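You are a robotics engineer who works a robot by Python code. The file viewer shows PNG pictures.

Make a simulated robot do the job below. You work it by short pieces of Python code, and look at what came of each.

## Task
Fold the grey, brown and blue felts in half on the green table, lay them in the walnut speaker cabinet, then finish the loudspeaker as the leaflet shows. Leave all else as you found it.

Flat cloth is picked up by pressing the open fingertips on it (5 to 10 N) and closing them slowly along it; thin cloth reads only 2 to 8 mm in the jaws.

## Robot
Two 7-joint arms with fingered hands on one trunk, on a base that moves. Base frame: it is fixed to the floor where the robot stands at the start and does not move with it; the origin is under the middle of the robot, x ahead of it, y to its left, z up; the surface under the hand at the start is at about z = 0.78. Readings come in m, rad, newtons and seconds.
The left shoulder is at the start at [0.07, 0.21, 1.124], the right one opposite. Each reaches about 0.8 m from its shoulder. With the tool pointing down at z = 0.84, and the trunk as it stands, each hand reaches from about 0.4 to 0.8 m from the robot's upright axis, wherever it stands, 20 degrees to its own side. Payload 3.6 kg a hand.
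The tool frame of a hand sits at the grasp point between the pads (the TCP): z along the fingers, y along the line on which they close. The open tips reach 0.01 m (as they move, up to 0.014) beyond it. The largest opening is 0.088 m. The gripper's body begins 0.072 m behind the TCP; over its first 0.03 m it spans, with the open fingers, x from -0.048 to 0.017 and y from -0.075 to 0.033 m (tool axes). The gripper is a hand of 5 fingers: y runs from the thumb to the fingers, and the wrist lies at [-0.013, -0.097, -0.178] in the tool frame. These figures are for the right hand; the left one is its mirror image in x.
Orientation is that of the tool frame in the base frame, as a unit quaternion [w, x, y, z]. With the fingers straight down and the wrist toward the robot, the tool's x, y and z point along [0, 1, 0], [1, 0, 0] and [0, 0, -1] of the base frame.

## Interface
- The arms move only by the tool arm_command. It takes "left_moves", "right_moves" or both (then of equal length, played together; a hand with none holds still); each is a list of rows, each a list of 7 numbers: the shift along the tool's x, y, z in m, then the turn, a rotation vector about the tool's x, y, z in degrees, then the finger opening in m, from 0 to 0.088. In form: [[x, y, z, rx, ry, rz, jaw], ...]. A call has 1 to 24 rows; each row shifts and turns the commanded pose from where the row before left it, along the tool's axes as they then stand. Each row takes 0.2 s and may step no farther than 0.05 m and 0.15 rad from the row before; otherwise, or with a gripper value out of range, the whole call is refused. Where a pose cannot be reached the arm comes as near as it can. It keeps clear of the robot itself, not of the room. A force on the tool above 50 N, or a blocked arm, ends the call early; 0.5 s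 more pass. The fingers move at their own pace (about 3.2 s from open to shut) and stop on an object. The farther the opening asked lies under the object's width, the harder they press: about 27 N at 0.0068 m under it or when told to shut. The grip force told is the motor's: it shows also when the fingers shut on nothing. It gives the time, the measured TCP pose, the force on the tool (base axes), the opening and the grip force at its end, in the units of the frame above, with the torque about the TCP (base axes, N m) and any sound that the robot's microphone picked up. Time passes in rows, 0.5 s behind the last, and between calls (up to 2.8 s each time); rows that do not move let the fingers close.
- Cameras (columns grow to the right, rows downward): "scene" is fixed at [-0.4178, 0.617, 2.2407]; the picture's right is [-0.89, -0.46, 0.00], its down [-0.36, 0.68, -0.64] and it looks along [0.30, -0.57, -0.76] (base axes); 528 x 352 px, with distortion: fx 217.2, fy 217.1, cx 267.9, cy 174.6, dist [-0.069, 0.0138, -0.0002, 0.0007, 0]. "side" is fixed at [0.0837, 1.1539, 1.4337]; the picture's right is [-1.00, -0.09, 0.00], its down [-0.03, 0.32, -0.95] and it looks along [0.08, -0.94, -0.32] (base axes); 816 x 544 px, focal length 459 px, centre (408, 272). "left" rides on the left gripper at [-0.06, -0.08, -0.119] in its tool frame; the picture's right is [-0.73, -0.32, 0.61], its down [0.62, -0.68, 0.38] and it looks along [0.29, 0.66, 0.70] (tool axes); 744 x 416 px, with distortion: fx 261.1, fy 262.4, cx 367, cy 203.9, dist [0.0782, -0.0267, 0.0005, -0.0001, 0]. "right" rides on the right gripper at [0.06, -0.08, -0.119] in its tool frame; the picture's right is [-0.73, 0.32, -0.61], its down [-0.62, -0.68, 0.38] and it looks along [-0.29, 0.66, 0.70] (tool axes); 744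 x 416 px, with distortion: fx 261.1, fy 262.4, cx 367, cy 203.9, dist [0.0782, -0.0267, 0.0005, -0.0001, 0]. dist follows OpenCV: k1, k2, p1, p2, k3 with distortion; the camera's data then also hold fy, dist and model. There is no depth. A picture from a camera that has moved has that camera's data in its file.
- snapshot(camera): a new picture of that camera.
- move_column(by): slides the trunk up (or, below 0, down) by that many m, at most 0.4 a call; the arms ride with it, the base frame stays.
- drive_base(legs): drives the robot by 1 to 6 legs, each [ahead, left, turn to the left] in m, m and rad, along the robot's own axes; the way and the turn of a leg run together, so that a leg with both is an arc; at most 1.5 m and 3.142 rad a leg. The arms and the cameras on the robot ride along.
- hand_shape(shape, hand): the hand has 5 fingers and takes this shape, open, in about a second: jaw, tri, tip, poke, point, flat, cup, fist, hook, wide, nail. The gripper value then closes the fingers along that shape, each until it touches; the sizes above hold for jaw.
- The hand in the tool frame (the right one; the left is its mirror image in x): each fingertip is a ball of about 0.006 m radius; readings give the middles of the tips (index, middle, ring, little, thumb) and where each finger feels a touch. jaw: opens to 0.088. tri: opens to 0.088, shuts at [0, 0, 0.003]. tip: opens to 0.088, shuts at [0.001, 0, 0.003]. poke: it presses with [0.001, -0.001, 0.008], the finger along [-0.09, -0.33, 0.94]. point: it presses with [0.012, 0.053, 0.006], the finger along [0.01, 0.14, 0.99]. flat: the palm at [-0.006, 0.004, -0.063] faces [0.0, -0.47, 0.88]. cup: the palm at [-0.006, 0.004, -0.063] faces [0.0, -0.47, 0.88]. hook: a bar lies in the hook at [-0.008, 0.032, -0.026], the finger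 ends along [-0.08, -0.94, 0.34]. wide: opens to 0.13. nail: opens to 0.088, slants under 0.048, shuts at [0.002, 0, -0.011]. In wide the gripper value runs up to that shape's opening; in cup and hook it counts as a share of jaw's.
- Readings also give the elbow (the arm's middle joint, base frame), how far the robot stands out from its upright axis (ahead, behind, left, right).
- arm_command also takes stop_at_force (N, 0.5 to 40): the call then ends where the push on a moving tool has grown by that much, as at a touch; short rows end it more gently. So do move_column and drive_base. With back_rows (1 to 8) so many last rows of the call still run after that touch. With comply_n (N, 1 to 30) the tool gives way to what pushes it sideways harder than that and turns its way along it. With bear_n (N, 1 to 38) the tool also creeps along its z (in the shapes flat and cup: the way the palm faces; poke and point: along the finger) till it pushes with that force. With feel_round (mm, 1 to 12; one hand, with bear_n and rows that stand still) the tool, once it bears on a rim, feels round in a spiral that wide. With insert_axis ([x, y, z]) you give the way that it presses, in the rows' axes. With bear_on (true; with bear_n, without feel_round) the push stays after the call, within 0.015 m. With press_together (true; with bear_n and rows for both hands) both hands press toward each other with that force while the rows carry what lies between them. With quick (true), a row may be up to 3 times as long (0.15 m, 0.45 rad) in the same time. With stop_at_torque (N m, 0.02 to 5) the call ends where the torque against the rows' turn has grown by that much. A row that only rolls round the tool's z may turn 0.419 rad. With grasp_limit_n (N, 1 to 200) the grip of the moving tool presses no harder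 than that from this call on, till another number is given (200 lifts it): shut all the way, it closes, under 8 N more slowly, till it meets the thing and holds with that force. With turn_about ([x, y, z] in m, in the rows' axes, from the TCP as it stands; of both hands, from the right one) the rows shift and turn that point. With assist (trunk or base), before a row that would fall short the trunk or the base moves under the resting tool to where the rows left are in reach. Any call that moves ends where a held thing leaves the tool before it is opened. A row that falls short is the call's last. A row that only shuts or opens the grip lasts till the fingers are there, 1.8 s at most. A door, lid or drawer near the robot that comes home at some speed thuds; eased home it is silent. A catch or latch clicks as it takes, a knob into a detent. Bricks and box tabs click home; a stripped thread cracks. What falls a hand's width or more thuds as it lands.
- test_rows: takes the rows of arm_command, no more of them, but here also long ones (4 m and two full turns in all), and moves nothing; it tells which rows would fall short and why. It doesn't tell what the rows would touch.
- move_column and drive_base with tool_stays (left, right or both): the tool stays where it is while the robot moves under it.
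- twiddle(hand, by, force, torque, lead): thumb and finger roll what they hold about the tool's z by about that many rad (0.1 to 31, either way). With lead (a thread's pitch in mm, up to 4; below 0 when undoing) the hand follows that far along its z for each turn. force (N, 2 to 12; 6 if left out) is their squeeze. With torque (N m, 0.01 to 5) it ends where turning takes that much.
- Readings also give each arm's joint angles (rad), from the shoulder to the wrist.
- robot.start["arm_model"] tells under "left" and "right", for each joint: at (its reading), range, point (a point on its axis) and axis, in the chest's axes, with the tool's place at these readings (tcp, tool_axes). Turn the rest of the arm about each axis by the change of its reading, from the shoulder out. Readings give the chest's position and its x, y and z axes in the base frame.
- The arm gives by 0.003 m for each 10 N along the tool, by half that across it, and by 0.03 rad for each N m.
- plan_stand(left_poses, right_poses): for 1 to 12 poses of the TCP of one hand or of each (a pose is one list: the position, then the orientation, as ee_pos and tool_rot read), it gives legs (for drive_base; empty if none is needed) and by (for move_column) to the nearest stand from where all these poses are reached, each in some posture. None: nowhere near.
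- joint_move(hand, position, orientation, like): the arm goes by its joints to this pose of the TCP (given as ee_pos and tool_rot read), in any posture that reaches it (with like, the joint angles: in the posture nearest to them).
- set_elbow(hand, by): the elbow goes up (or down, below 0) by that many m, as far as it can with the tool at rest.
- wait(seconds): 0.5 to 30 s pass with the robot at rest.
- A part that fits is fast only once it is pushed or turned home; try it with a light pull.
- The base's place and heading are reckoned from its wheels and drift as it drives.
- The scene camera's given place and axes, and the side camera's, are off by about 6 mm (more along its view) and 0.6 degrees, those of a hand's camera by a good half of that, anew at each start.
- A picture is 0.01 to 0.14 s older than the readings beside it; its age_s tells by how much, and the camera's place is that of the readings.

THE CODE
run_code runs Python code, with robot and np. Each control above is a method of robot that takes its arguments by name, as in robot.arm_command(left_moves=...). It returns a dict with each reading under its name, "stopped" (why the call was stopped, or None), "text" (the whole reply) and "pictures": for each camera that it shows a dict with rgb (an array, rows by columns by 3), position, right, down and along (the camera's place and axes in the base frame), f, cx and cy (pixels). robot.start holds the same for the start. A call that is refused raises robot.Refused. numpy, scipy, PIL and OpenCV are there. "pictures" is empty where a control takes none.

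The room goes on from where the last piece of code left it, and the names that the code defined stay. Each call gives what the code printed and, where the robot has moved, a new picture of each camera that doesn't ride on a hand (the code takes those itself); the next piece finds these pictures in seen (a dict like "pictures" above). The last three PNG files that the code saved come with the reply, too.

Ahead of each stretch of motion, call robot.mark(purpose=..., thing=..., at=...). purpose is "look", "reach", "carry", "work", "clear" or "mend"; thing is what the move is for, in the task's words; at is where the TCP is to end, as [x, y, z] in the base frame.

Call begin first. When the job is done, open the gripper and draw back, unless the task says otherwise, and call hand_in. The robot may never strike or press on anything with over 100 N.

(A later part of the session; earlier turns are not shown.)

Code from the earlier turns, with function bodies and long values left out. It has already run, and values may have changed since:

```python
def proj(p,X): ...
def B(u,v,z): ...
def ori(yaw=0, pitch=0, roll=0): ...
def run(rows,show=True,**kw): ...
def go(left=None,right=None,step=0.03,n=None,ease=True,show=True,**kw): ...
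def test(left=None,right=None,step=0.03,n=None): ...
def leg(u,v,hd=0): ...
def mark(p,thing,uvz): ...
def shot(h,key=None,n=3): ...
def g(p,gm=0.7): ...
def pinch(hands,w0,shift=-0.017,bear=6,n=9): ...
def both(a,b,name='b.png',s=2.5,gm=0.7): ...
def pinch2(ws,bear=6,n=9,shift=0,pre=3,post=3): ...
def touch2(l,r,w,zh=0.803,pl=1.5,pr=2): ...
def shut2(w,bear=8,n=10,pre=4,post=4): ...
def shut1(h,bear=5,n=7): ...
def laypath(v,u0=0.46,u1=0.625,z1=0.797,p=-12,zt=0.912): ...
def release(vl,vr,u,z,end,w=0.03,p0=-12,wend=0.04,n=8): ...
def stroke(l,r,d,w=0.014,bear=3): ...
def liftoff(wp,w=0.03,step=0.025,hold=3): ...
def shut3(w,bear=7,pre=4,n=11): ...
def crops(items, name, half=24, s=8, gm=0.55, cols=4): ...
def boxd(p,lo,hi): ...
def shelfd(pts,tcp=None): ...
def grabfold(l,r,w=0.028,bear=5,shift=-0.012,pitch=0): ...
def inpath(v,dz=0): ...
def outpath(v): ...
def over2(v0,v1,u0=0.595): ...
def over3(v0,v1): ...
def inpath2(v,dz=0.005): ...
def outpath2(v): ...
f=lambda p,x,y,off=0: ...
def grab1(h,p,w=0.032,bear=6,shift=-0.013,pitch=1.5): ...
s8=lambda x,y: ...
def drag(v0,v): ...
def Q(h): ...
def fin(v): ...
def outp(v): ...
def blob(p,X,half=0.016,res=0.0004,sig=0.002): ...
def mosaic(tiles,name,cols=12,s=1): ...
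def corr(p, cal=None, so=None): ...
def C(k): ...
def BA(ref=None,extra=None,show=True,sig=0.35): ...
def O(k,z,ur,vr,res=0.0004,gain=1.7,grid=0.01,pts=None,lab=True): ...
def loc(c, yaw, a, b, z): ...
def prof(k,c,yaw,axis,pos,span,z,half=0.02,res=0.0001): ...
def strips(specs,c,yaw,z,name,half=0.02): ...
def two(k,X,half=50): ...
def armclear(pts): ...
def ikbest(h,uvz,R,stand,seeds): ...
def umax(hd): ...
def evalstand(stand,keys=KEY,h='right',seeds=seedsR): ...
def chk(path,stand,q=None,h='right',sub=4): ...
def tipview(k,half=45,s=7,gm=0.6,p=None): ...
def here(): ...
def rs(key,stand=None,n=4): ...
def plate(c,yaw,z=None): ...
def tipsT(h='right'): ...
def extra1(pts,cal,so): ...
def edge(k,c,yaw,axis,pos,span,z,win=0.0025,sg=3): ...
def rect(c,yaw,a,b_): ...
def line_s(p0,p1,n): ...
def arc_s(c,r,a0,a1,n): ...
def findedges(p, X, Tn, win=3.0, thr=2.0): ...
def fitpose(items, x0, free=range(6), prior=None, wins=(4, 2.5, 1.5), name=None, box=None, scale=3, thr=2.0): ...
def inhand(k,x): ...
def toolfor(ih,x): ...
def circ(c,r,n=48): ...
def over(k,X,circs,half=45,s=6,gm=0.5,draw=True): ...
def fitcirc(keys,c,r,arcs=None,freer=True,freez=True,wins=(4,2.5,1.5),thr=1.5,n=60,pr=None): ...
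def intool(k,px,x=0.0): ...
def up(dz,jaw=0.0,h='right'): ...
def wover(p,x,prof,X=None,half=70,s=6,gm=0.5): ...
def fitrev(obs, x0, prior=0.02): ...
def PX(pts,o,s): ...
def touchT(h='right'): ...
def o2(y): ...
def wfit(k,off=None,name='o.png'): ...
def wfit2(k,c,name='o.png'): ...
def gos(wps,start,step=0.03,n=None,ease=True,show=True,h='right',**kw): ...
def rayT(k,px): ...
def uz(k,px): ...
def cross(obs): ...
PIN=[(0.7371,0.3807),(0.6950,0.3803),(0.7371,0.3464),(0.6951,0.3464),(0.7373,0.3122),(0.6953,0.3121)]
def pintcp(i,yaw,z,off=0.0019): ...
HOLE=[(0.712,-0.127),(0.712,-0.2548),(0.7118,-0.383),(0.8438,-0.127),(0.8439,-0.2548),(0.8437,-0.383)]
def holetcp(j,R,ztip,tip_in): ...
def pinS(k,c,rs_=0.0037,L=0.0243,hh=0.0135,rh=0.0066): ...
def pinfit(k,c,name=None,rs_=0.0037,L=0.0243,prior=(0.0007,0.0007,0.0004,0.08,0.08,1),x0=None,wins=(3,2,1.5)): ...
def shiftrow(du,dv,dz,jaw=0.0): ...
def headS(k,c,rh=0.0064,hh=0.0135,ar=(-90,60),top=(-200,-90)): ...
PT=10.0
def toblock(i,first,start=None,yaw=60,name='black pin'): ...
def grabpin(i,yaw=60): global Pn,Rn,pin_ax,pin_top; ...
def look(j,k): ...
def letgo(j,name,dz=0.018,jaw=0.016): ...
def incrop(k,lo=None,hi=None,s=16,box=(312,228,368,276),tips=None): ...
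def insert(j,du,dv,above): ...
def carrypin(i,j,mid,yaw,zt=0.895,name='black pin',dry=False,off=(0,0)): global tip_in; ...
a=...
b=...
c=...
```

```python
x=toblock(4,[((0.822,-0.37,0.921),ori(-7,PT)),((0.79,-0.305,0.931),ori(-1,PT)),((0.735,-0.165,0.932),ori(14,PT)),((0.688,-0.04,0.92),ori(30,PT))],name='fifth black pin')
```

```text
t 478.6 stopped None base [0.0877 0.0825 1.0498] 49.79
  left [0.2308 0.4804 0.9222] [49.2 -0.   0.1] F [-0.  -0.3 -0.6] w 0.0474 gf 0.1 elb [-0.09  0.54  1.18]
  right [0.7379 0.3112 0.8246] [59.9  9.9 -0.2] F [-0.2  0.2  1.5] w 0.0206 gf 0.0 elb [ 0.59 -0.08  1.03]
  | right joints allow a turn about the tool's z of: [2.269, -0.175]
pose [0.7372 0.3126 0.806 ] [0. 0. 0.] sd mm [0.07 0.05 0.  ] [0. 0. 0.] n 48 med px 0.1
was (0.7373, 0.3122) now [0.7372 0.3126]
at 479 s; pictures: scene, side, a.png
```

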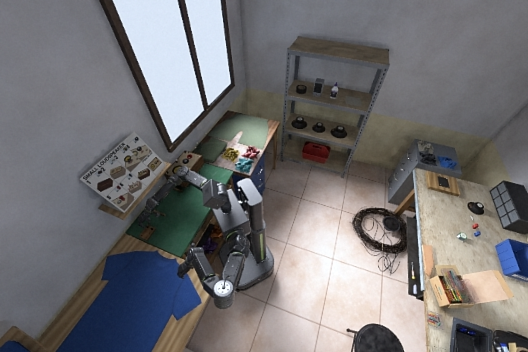

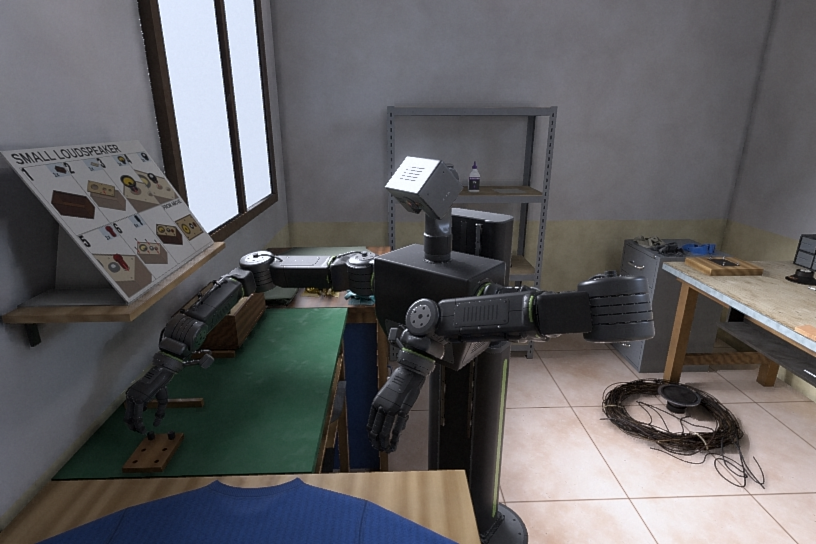

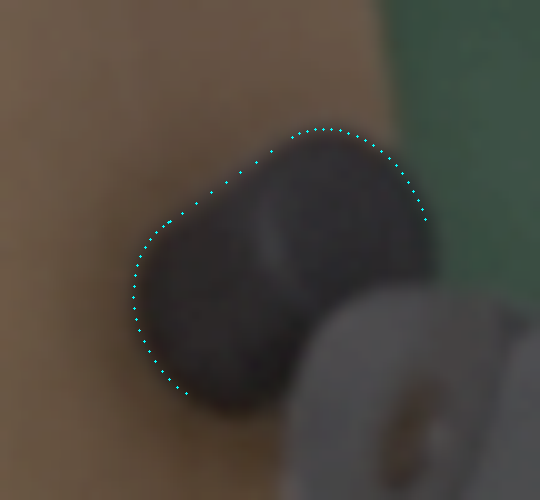

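```python
PIN[4]=(0.7372,0.3125)
grabpin(4)
mid=[((0.685,-0.04,0.927),ori(30,PT)),((0.725,-0.16,0.938),ori(19,PT)),((0.728,-0.28,0.935),ori(11,PT)),((0.714,-0.355,0.927),ori(6,PT))]
q=carrypin(4,2,mid,5,zt=0.896,off=(0,0),dry=True)
for k in ['P3','K5','J5','T4','K4']:
    for j in (1,2):
        qq=proj(C(k),B(*HOLE[j],0.888))
        if 8<qq[0]<735 and 8<qq[1]<408: print(k,j,qq.round()); fitcirc([k],(*HOLE[j],0.888),0.0043,freez=False,freer=False,wins=(3,1.5,1.2),n=30)
```

```text
t 481.5 stopped None base [0.0877 0.0825 1.0498] 49.79
  left [0.2307 0.4801 0.9224] [49.2 -0.   0.1] F [-0.2  0.1 -0.2] w 0.0474 gf 0.1 elb [-0.09  0.54  1.18]
  right [0.7364 0.3107 0.806 ] [59.8 10.2  0.3] F [0.1 0.1 0.8] w 0.0069 gf 13.9 elb [ 0.59 -0.08  1.03]
  | left_mean force: [-0.23, -0.26, -0.29]
  | right_mean force: [0.07, 0.06, 0.77]
  | right_touch: [[0.0054, 0.0079, 0.0027], [-0.0032, 0.0044, 0.0038], -, -, [0.0008, -0.0052, 0.0018]]
  | right joints allow a turn about the tool's z of: [2.269, 0.0]
[[0.0067, 0.0101, 0.0037], [-0.0076, 0.0066, 0.0023], [-0.0208, -0.0056, -0.0528], [-0.0299, -0.007, -0.0569], [0.0009, -0.0088, 0.0024]]
[[0.7359, 0.3205, 0.8048], [0.7417, 0.3134, 0.803], None, None, [0.7333, 0.3069, 0.8033]]
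[0.0003 0.0019 0.0004]
[0.736 0.311 0.828] err 0.0 q [ 1.47  1.21 -1.65  1.67  1.16 -0.63  0.5 ] elb [ 0.59 -0.08  1.04] shelf 0.096
[0.732 0.276 0.846] err 0.2 q [ 1.5   1.33 -1.64  1.78  1.19 -0.67  0.47] elb [ 0.58 -0.11  1.04] shelf 0.087
[0.682 0.19  0.868] err 0.0 q [ 1.53  1.65 -1.62  2.15  1.07 -0.78  0.65] elb [ 0.53 -0.2   1.05] shelf 0.093
[0.668 0.06  0.9  ] err 0.0 q [ 1.56  2.09 -1.54  2.32  1.24 -0.83  0.5 ] elb [ 0.42 -0.28  1.05] shelf 0.1
[ 0.685 -0.04   0.927] err 0.0 q [ 1.57  2.31 -1.45  2.24  1.39 -0.89  0.36] elb [ 0.36 -0.3   1.05] shelf 0.078
[ 0.725 -0.16   0.938] err 0.0 q [ 1.58  2.39 -1.43  1.94  1.53 -0.9   0.12] elb [ 0.34 -0.31  1.05] shelf 0.125
[ 0.728 -0.28   0.935] err 0.0 q [ 1.63  2.44 -1.43  1.65  1.65 -0.94 -0.15] elb [ 0.32 -0.31  1.04] cab 0.172
[ 0.714 -0.355  0.927] err 0.0 q [ 1.67  2.47 -1.43  1.46  1.7  -0.97 -0.31] elb [ 0.31 -0.31  1.03] cab 0.168
[ 0.71  -0.383  0.92 ] err 0.2 q [ 1.69  2.46 -1.43  1.36  1.73 -0.99 -0.4 ] elb [ 0.31 -0.31  1.03] cab 0.164
P3 1 [ 45. 283.]
circle [ 0.7119 -0.2546  0.888   0.0043] n 32 med 0.19
P3 2 [291. 405.]
circle [ 0.7117 -0.383   0.888   0.0043] n 24 med 0.09
T4 1 [169. 312.]
circle [ 0.7119 -0.255   0.888   0.0043] n 32 med 0.19
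at 482 s; pictures: scene, side, a.png
```

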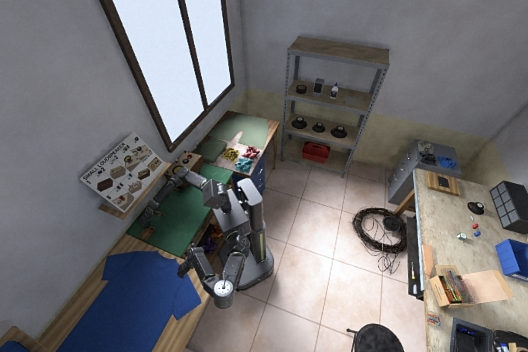

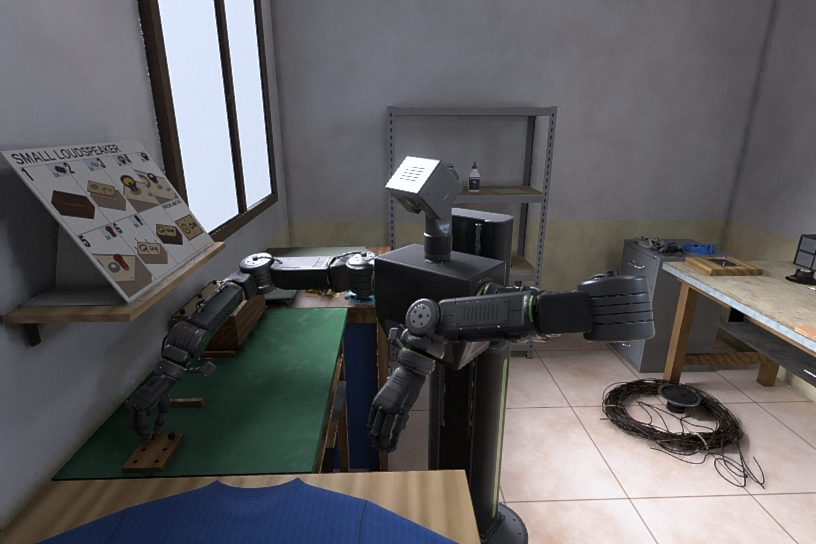

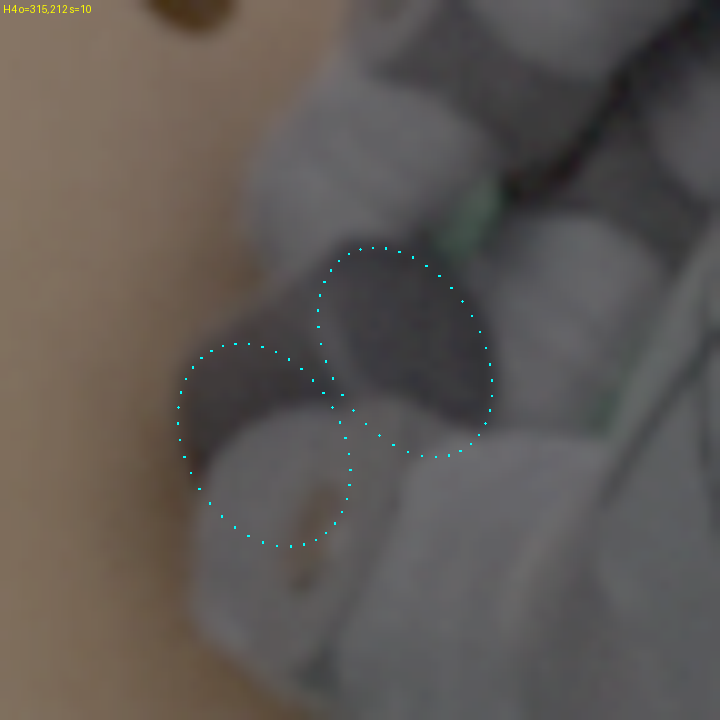

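```python
mid=[((0.685,-0.04,0.927),ori(30,PT)),((0.725,-0.16,0.938),ori(19,PT)),((0.728,-0.28,0.937),ori(11,PT)),((0.714,-0.355,0.932),ori(6,PT))]
h,tip,ax=carrypin(4,2,mid,5,zt=0.901,name='fifth black pin',off=(0.001,0))
mosaic([incrop('N4',s=11),incrop('K5',s=11),incrop('K2',s=11)],'/tmp/c.png',3)
```

```text
t 486.8 stopped None base [0.0877 0.0825 1.0509] 49.79
  left [0.2308 0.4791 0.9228] [49.2  0.1  0.1] F [ 0.2 -0.2 -0.3] w 0.0474 gf 0.0 elb [-0.09  0.54  1.18]
  right [ 0.7117 -0.3835  0.9253] [ 5.  10.   0.1] F [-0.2  0.3  0.9] w 0.0066 gf 13.6 elb [ 0.32 -0.31  1.03]
  | right_touch: [[0.0043, 0.0073, 0.003], [-0.0055, 0.0043, 0.0043], -, -, [-0.0013, -0.0054, 0.0024]]
  | right joints allow a turn about the tool's z of: [2.618, -0.698]
[[0.719, -0.3785, 0.9236], [0.7171, -0.3885, 0.9218], None, None, [0.7069, -0.3852, 0.922]]
pose [ 0.7141 -0.3832  0.9264] [ 0.64 -0.84  0.  ] sd mm [0.79 0.31 0.68] [0.46 0.79 0.  ] n 53 med px 0.19
  tip [ 0.7144 -0.383   0.9021] in hand [ 0.0003 -0.0012  0.0234] axis in hand [-0.008  0.158 -0.987]
circle [ 0.7121 -0.3829  0.888   0.0043] n 32 med 0.1
nominal tip [ 0.7135 -0.3832  0.901 ] shift needed [-0.0024  0.0001] tip above 0.0141
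at 487 s; pictures: scene, side, b.png, a.png, c.png
```

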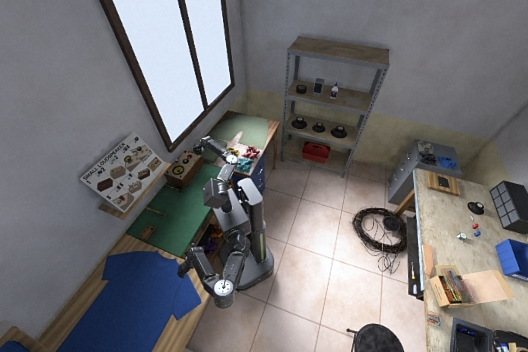

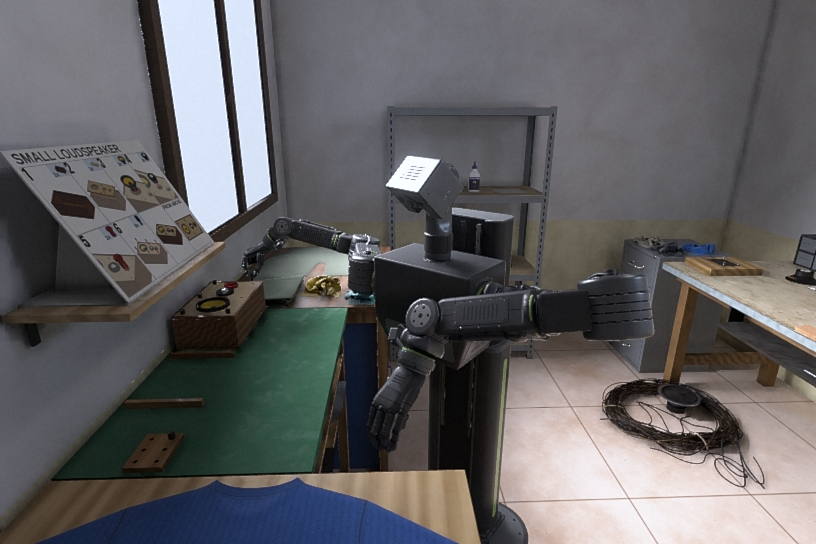

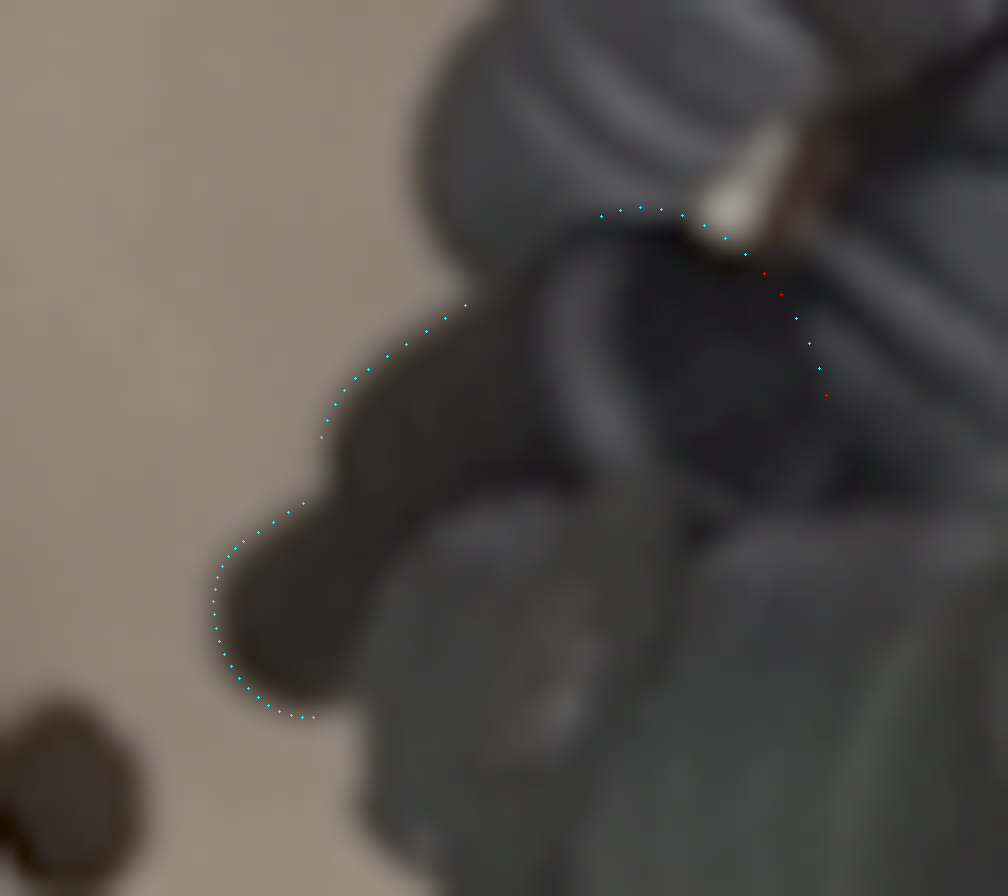

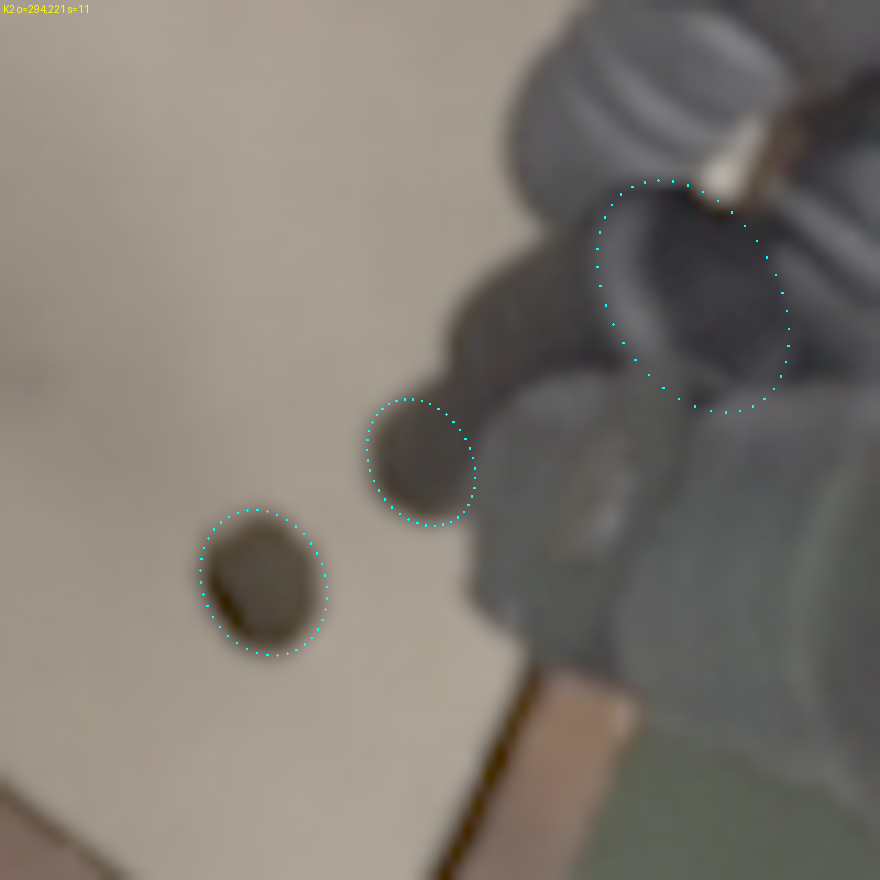

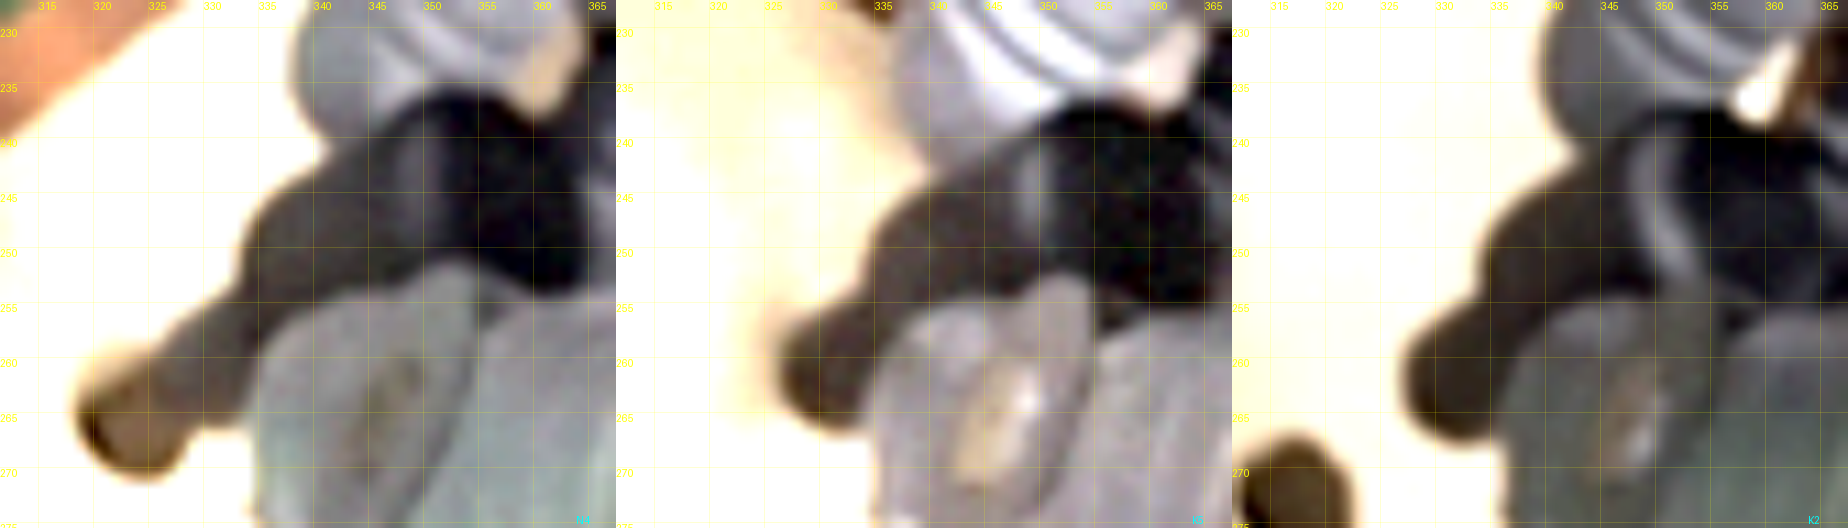

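```python
HOLE[2]=(0.7121,-0.3829)
insert(2,-0.0028,0.0003,0.0135)
```

```text
t 489.1 stopped None base [0.0877 0.0825 1.0509] 49.79
  left [0.2303 0.4794 0.9227] [49.2  0.1  0.1] F [ 0.  -0.5 -0.1] w 0.0474 gf 0.2 elb [-0.09  0.54  1.18]
  right [ 0.7085 -0.383   0.9006] [ 5.1 10.1 -0.1] F [-0.2 -0.2  3.1] w 0.0074 gf 13.8 elb [ 0.31 -0.31  1.02]
  | right_touch: [[0.0049, 0.0069, 0.0021], [-0.0051, 0.0059, 0.0029], -, -, [-0.0005, -0.0074, 0.0043]]
  | right joints allow a turn about the tool's z of: [2.618, -0.698]
[[0.7152, -0.3775, 0.8997], [0.7152, -0.3875, 0.8988], None, None, [0.702, -0.3841, 0.8951]]
at 489 s; pictures: scene, side, a.png
```

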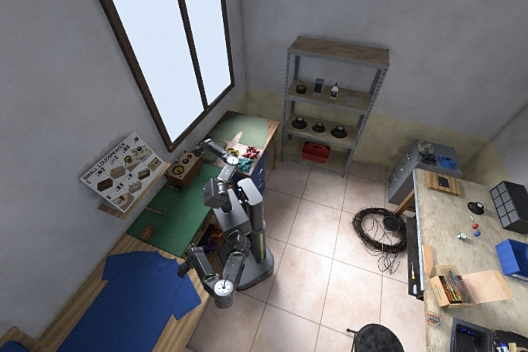

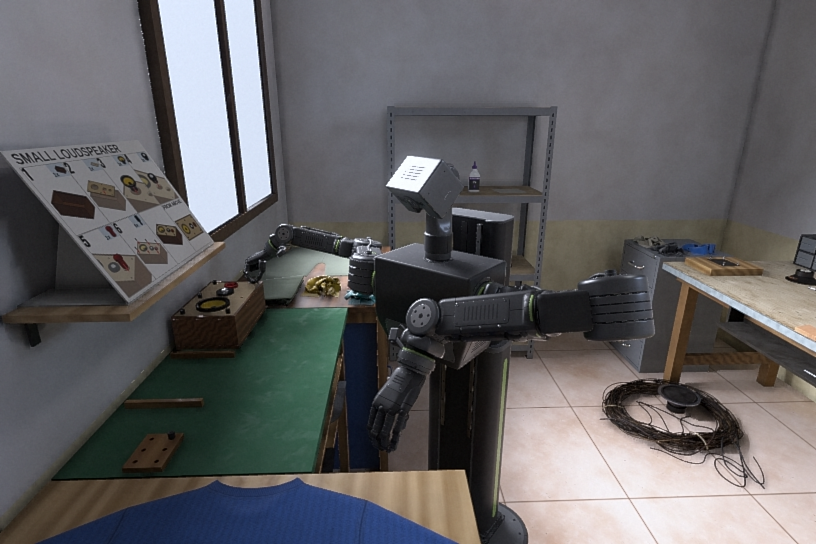

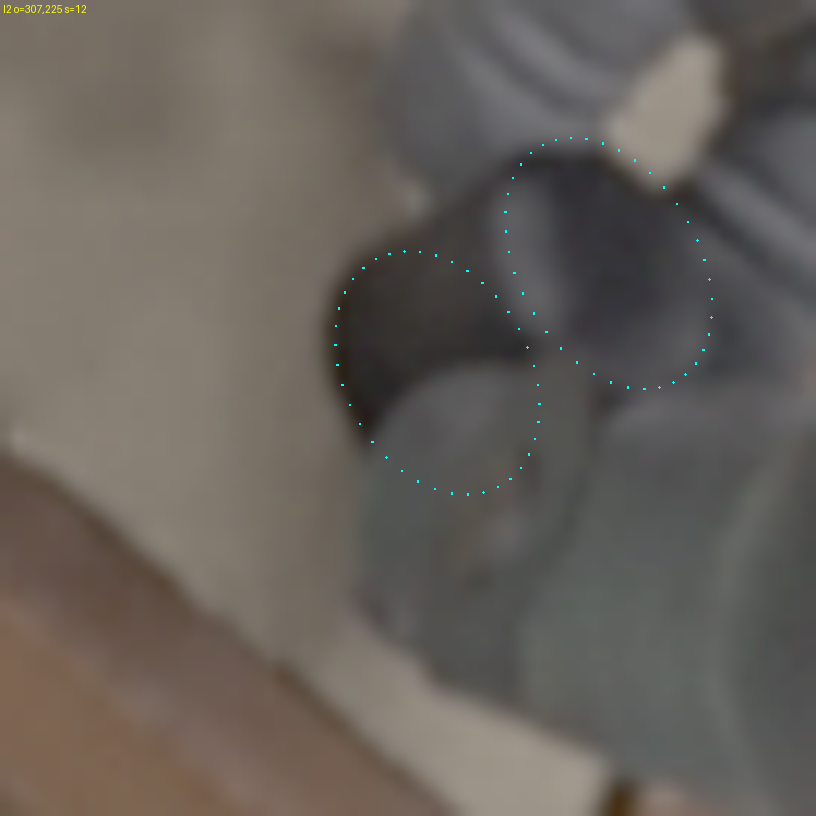

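```python
letgo(2,'fifth black pin',dz=0.02,jaw=0.02)
```

```text
t 491.3 stopped None base [0.0876 0.0825 1.0509] 49.79
  left [0.2307 0.4793 0.9228] [49.2  0.1  0.1] F [-0.4 -0.5 -0.5] w 0.0474 gf 0.2 elb [-0.09  0.54  1.18]
  right [ 0.7094 -0.3825  0.9192] [ 5.   9.9 -0.1] F [-0.1  0.2  0.7] w 0.0202 gf 0.0 elb [ 0.31 -0.31  1.02]
  | right joints allow a turn about the tool's z of: [2.618, -0.698]
pose [ 0.7122 -0.3815  0.9018] [0. 0. 0.] sd mm [0.32 0.12 0.38] [0. 0. 0.] n 51 med px 0.1
at 491 s; pictures: scene, side, a.png
```

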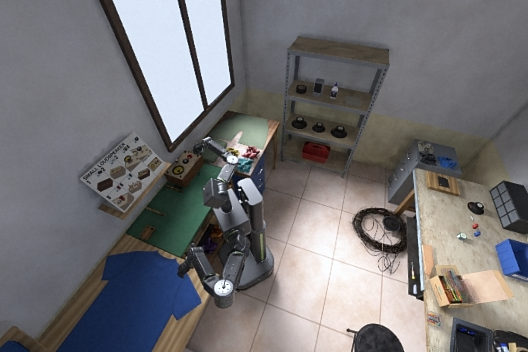

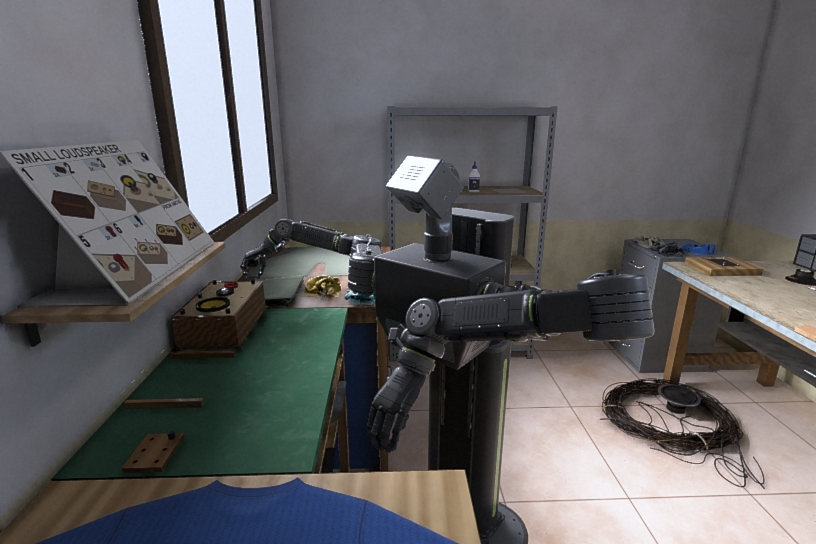

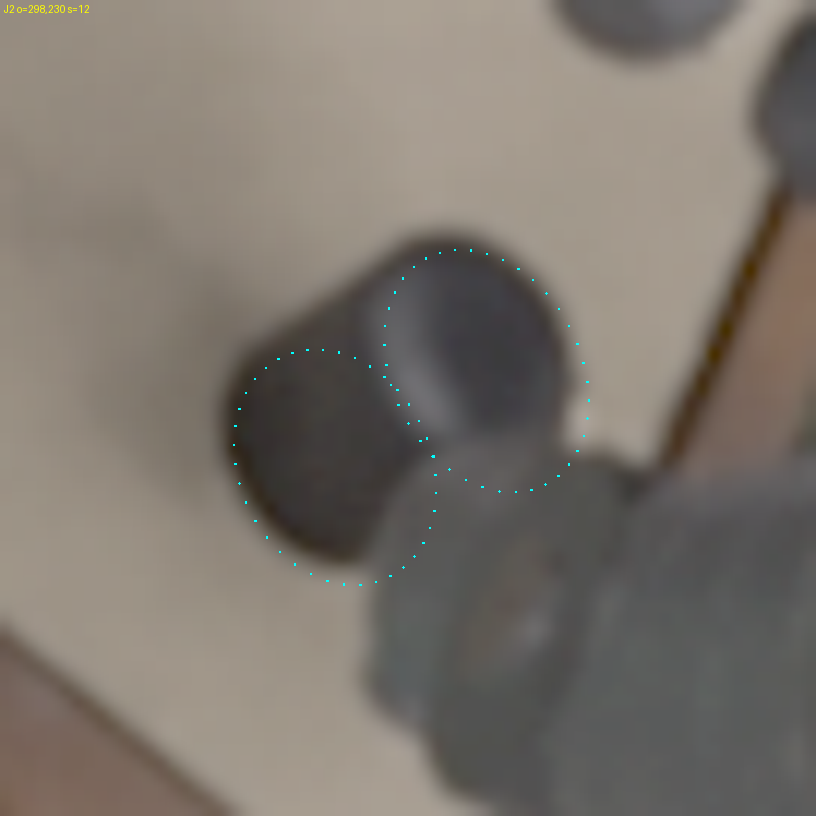

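```python
x=toblock(5,[((0.715,-0.35,0.926),ori(6,PT)),((0.726,-0.28,0.931),ori(11,PT)),((0.724,-0.16,0.932),ori(19,PT)),((0.688,-0.04,0.922),ori(30,PT))],name='sixth black pin')
```

```text
t 496.4 stopped None base [0.0877 0.0825 1.0496] 49.79
  left [0.2307 0.4803 0.9223] [49.2 -0.   0.1] F [-0.5 -0.  -0.5] w 0.0474 gf 0.1 elb [-0.09  0.54  1.18]
  right [0.6934 0.3109 0.8238] [60.   9.7 -0.1] F [-0.7  0.2  1.1] w 0.0197 gf 0.0 elb [ 0.59 -0.09  1.04]
  | right joints allow a turn about the tool's z of: [2.269, -0.175]
pose [0.6951 0.3123 0.806 ] [0. 0. 0.] sd mm [0.07 0.05 0.  ] [0. 0. 0.] n 48 med px 0.11
was (0.6953, 0.3121) now [0.6951 0.3123]
at 496 s; pictures: scene, side, a.png
```

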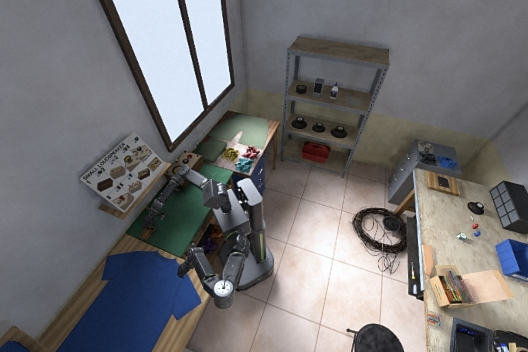

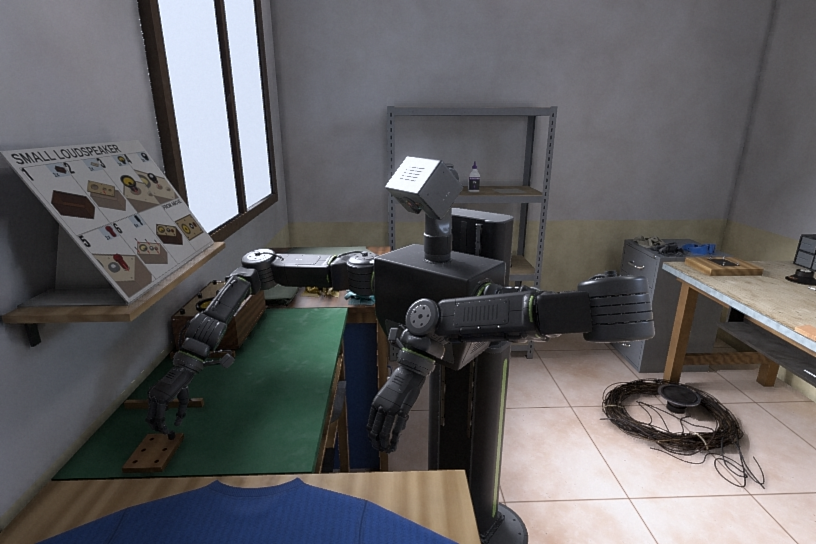

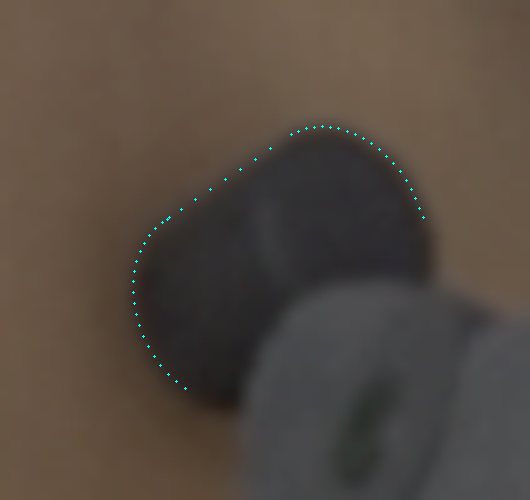

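```python
PIN[5]=(0.6951,0.3123)
grabpin(5)
mid=[((0.685,-0.04,0.928),ori(31,PT)),((0.712,-0.14,0.940),ori(24,PT)),((0.713,-0.225,0.934),ori(19,PT))]
q=carrypin(5,1,mid,18,zt=0.901,off=(0,0),dry=True)
```

```text
t 499.4 stopped None base [0.0877 0.0825 1.0496] 49.79
  left [0.2307 0.4801 0.9224] [49.2 -0.   0.1] F [ 0.1 -0.  -0.1] w 0.0474 gf 0.0 elb [-0.09  0.54  1.18]
  right [0.6944 0.3107 0.8058] [60.  10.5  0. ] F [0.1 0.6 1.3] w 0.0054 gf 11.9 elb [ 0.59 -0.09  1.03]
  | left_mean force: [-0.21, -0.1, -0.22]
  | right_mean force: [-0.23, 0.35, 1.37]
  | right_touch: [[0.0055, 0.0072, 0.004], [-0.0035, 0.0051, 0.0042], -, -, [0.0, -0.007, 0.0031]]
  | right joints allow a turn about the tool's z of: [2.269, -0.175]
[[0.0069, 0.0095, 0.0038], [-0.0067, 0.0085, 0.0027], [-0.0207, -0.0061, -0.0525], [-0.0298, -0.0064, -0.0571], [0.0, -0.0093, 0.0015]]
[[0.6936, 0.3202, 0.8032], [0.7003, 0.3139, 0.8026], None, None, [0.6913, 0.3052, 0.8015]]
[0.0002 0.0018 0.0001]
[0.694 0.311 0.828] err 0.0 q [ 1.5   1.25 -1.69  1.85  0.98 -0.68  0.71] elb [ 0.59 -0.09  1.04] shelf 0.106
[0.69  0.276 0.846] err 0.2 q [ 1.54  1.37 -1.68  1.95  1.04 -0.72  0.67] elb [ 0.57 -0.12  1.04] shelf 0.101
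[0.682 0.19  0.868] err 0.0 q [ 1.57  1.65 -1.66  2.15  1.07 -0.79  0.65] elb [ 0.53 -0.2   1.05] shelf 0.093
[0.668 0.06  0.9  ] err 0.0 q [ 1.6   2.09 -1.56  2.32  1.23 -0.86  0.49] elb [ 0.42 -0.28  1.05] shelf 0.1
[ 0.685 -0.04   0.928] err 0.0 q [ 1.61  2.31 -1.46  2.23  1.4  -0.91  0.32] elb [ 0.36 -0.3   1.05] shelf 0.077
[ 0.712 -0.14   0.94 ] err 0.0 q [ 1.63  2.39 -1.42  1.99  1.56 -0.94  0.06] elb [ 0.33 -0.31  1.04] shelf 0.114
[ 0.713 -0.225  0.934] err 0.0 q [ 1.67  2.46 -1.44  1.81  1.65 -0.97 -0.15] elb [ 0.31 -0.31  1.03] cab 0.173
[ 0.711 -0.255  0.925] err 0.1 q [ 1.7   2.48 -1.45  1.73  1.68 -0.98 -0.25] elb [ 0.31 -0.31  1.03] cab 0.166
at 499 s; pictures: scene, side, a.png
```

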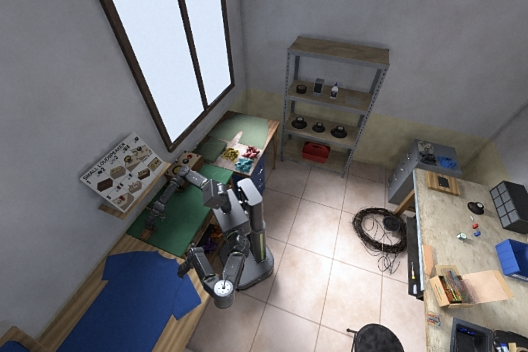

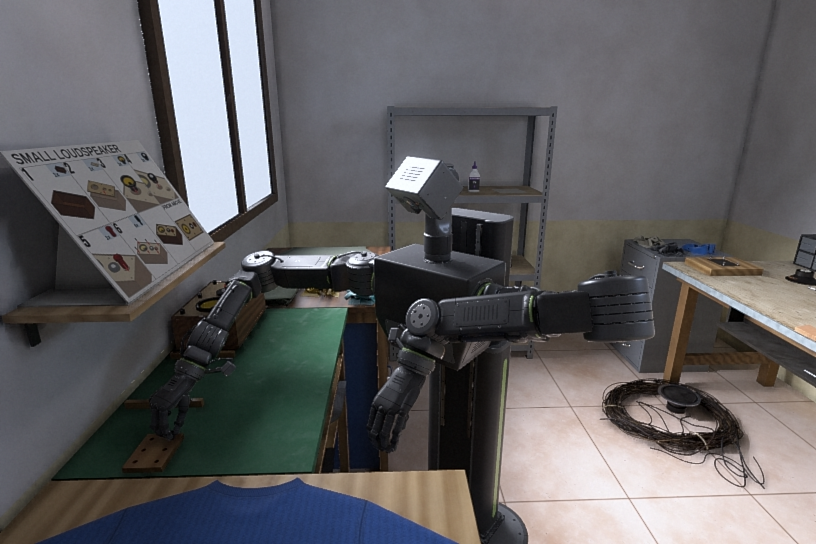

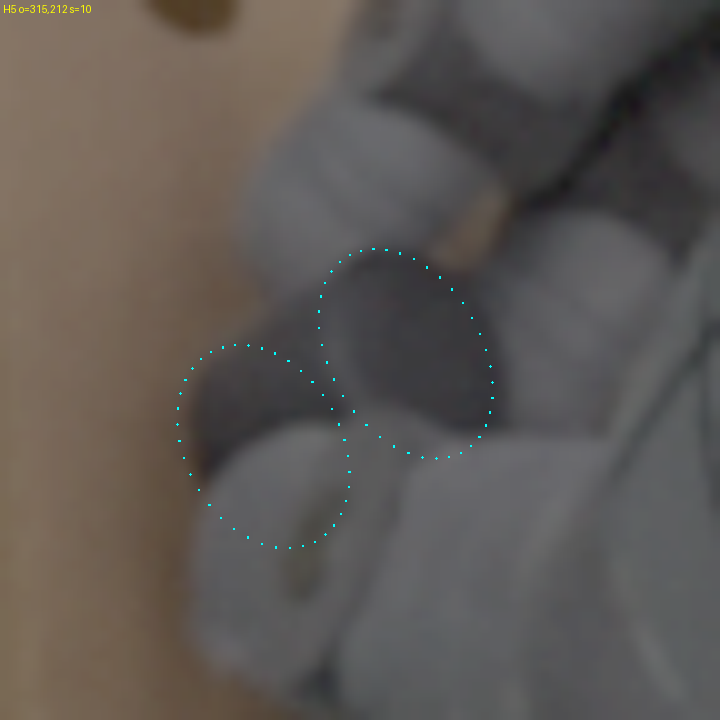

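```python
h,tip,ax=carrypin(5,1,mid,18,zt=0.901,name='sixth black pin',off=(0,0))
```

```text
t 504.4 stopped None base [0.0877 0.0825 1.0509] 49.79
  left [0.2306 0.4794 0.9227] [49.2  0.1  0.1] F [-0.1 -0.6  0. ] w 0.0474 gf 0.1 elb [-0.09  0.54  1.18]
  right [ 0.7116 -0.2566  0.9261] [18.1  9.9  0.2] F [-0.1 -0.4  1. ] w 0.0051 gf 13.9 elb [ 0.31 -0.31  1.02]
  | right_touch: [[0.0043, 0.0072, 0.0031], [-0.0055, 0.0053, 0.0044], -, -, [-0.0011, -0.0062, 0.003]]
  | right joints allow a turn about the tool's z of: [2.967, -1.047]
[[0.7176, -0.2502, 0.9243], [0.719, -0.26, 0.9227], None, None, [0.7067, -0.2594, 0.9221]]
pose [ 0.7134 -0.2567  0.928 ] [2.36 0.31 0.  ] sd mm [0.66 0.14 0.52] [0.36 0.72 0.  ] n 55 med px 0.13
  tip [ 0.7133 -0.2557  0.9037] in hand [ 0.0003 -0.002   0.0224] axis in hand [-0.038  0.165 -0.986]
circle [ 0.712  -0.2546  0.888   0.0043] n 26 med 0.03
nominal tip [ 0.713  -0.2559  0.902 ] shift needed [-0.0013  0.0011] tip above 0.0157
at 504 s; pictures: scene, side, b.png, a.png
```

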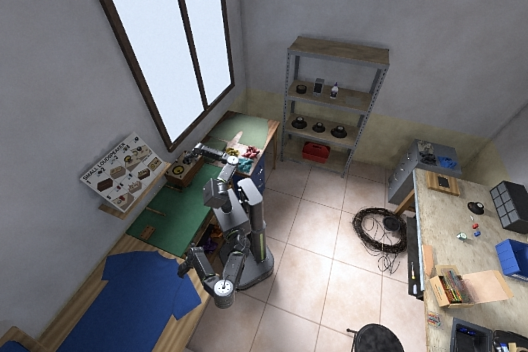

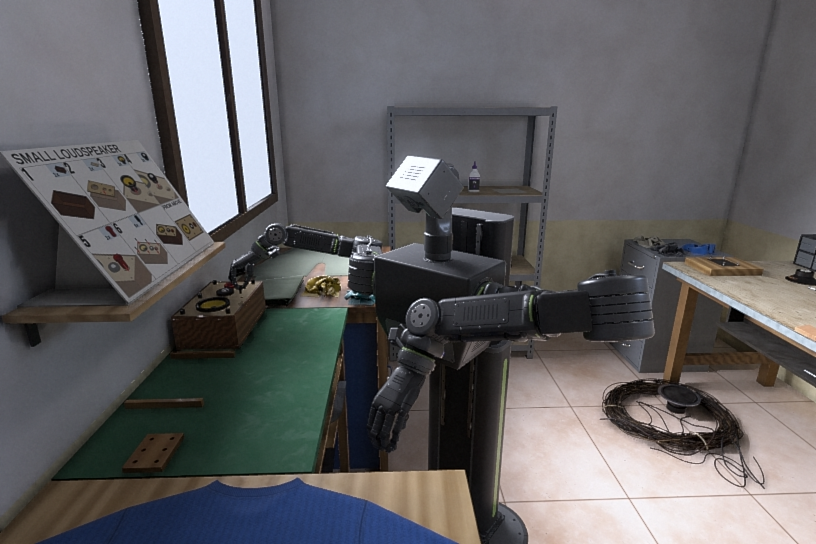

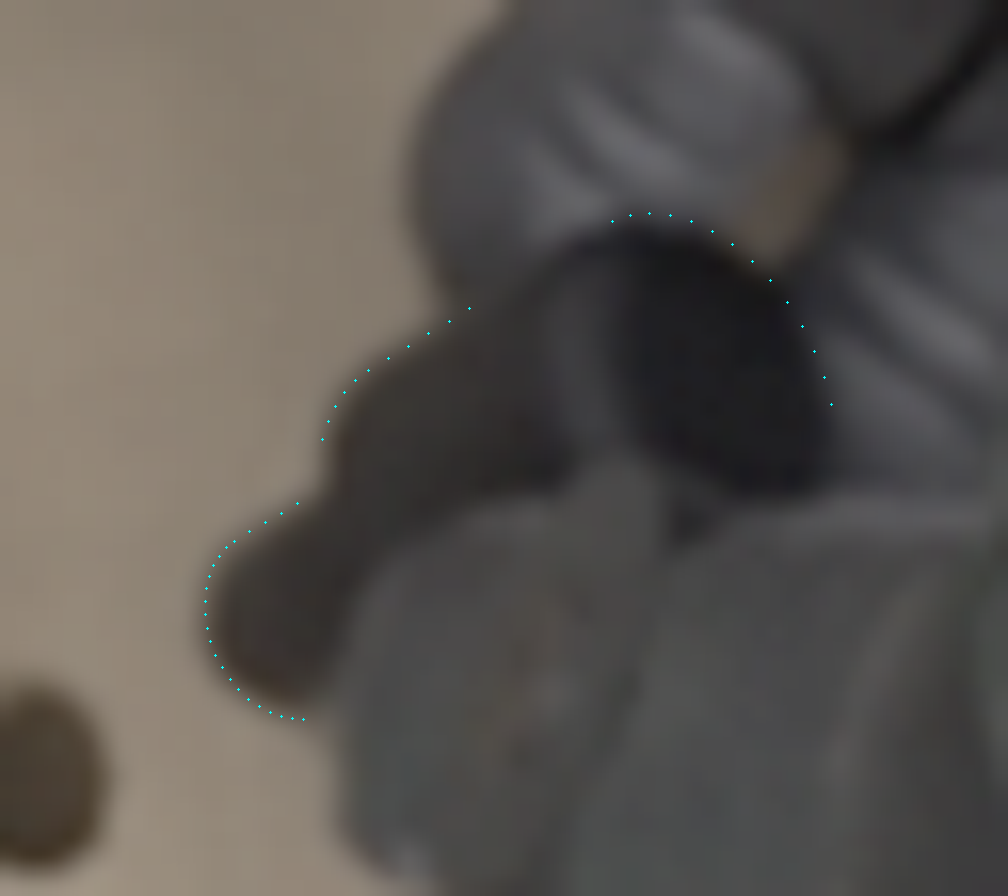

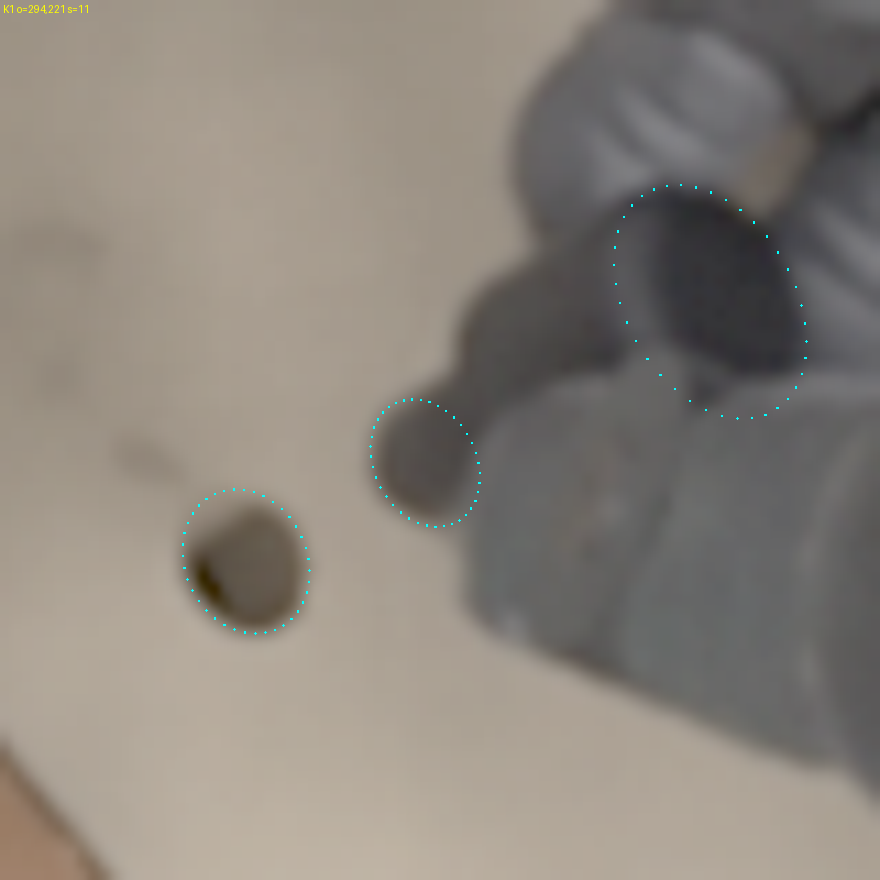

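```python
HOLE[1]=(0.712,-0.2546)
insert(1,-0.0021,0.0012,0.0143)
```

```text
t 506.4 stopped None base [0.0877 0.0825 1.051 ] 49.79
  left [0.2302 0.4797 0.9226] [49.2  0.1  0.1] F [ 0.1 -0.1 -0.3] w 0.0474 gf 0.0 elb [-0.09  0.54  1.18]
  right [ 0.7092 -0.2545  0.9008] [18.2  9.8  0.1] F [-0.1  0.4  4.3] w 0.0054 gf 14.4 elb [ 0.3  -0.31  1.01]
  | right_touch: [[0.0041, 0.0074, 0.0031], [-0.0054, 0.0059, 0.005], -, -, [-0.0012, -0.0065, 0.0042]]
  | right joints allow a turn about the tool's z of: [3.142, -1.222]
[[0.7153, -0.2482, 0.899], [0.7172, -0.2575, 0.8969], None, None, [0.7042, -0.2574, 0.8955]]
at 506 s; pictures: scene, side, a.png
```

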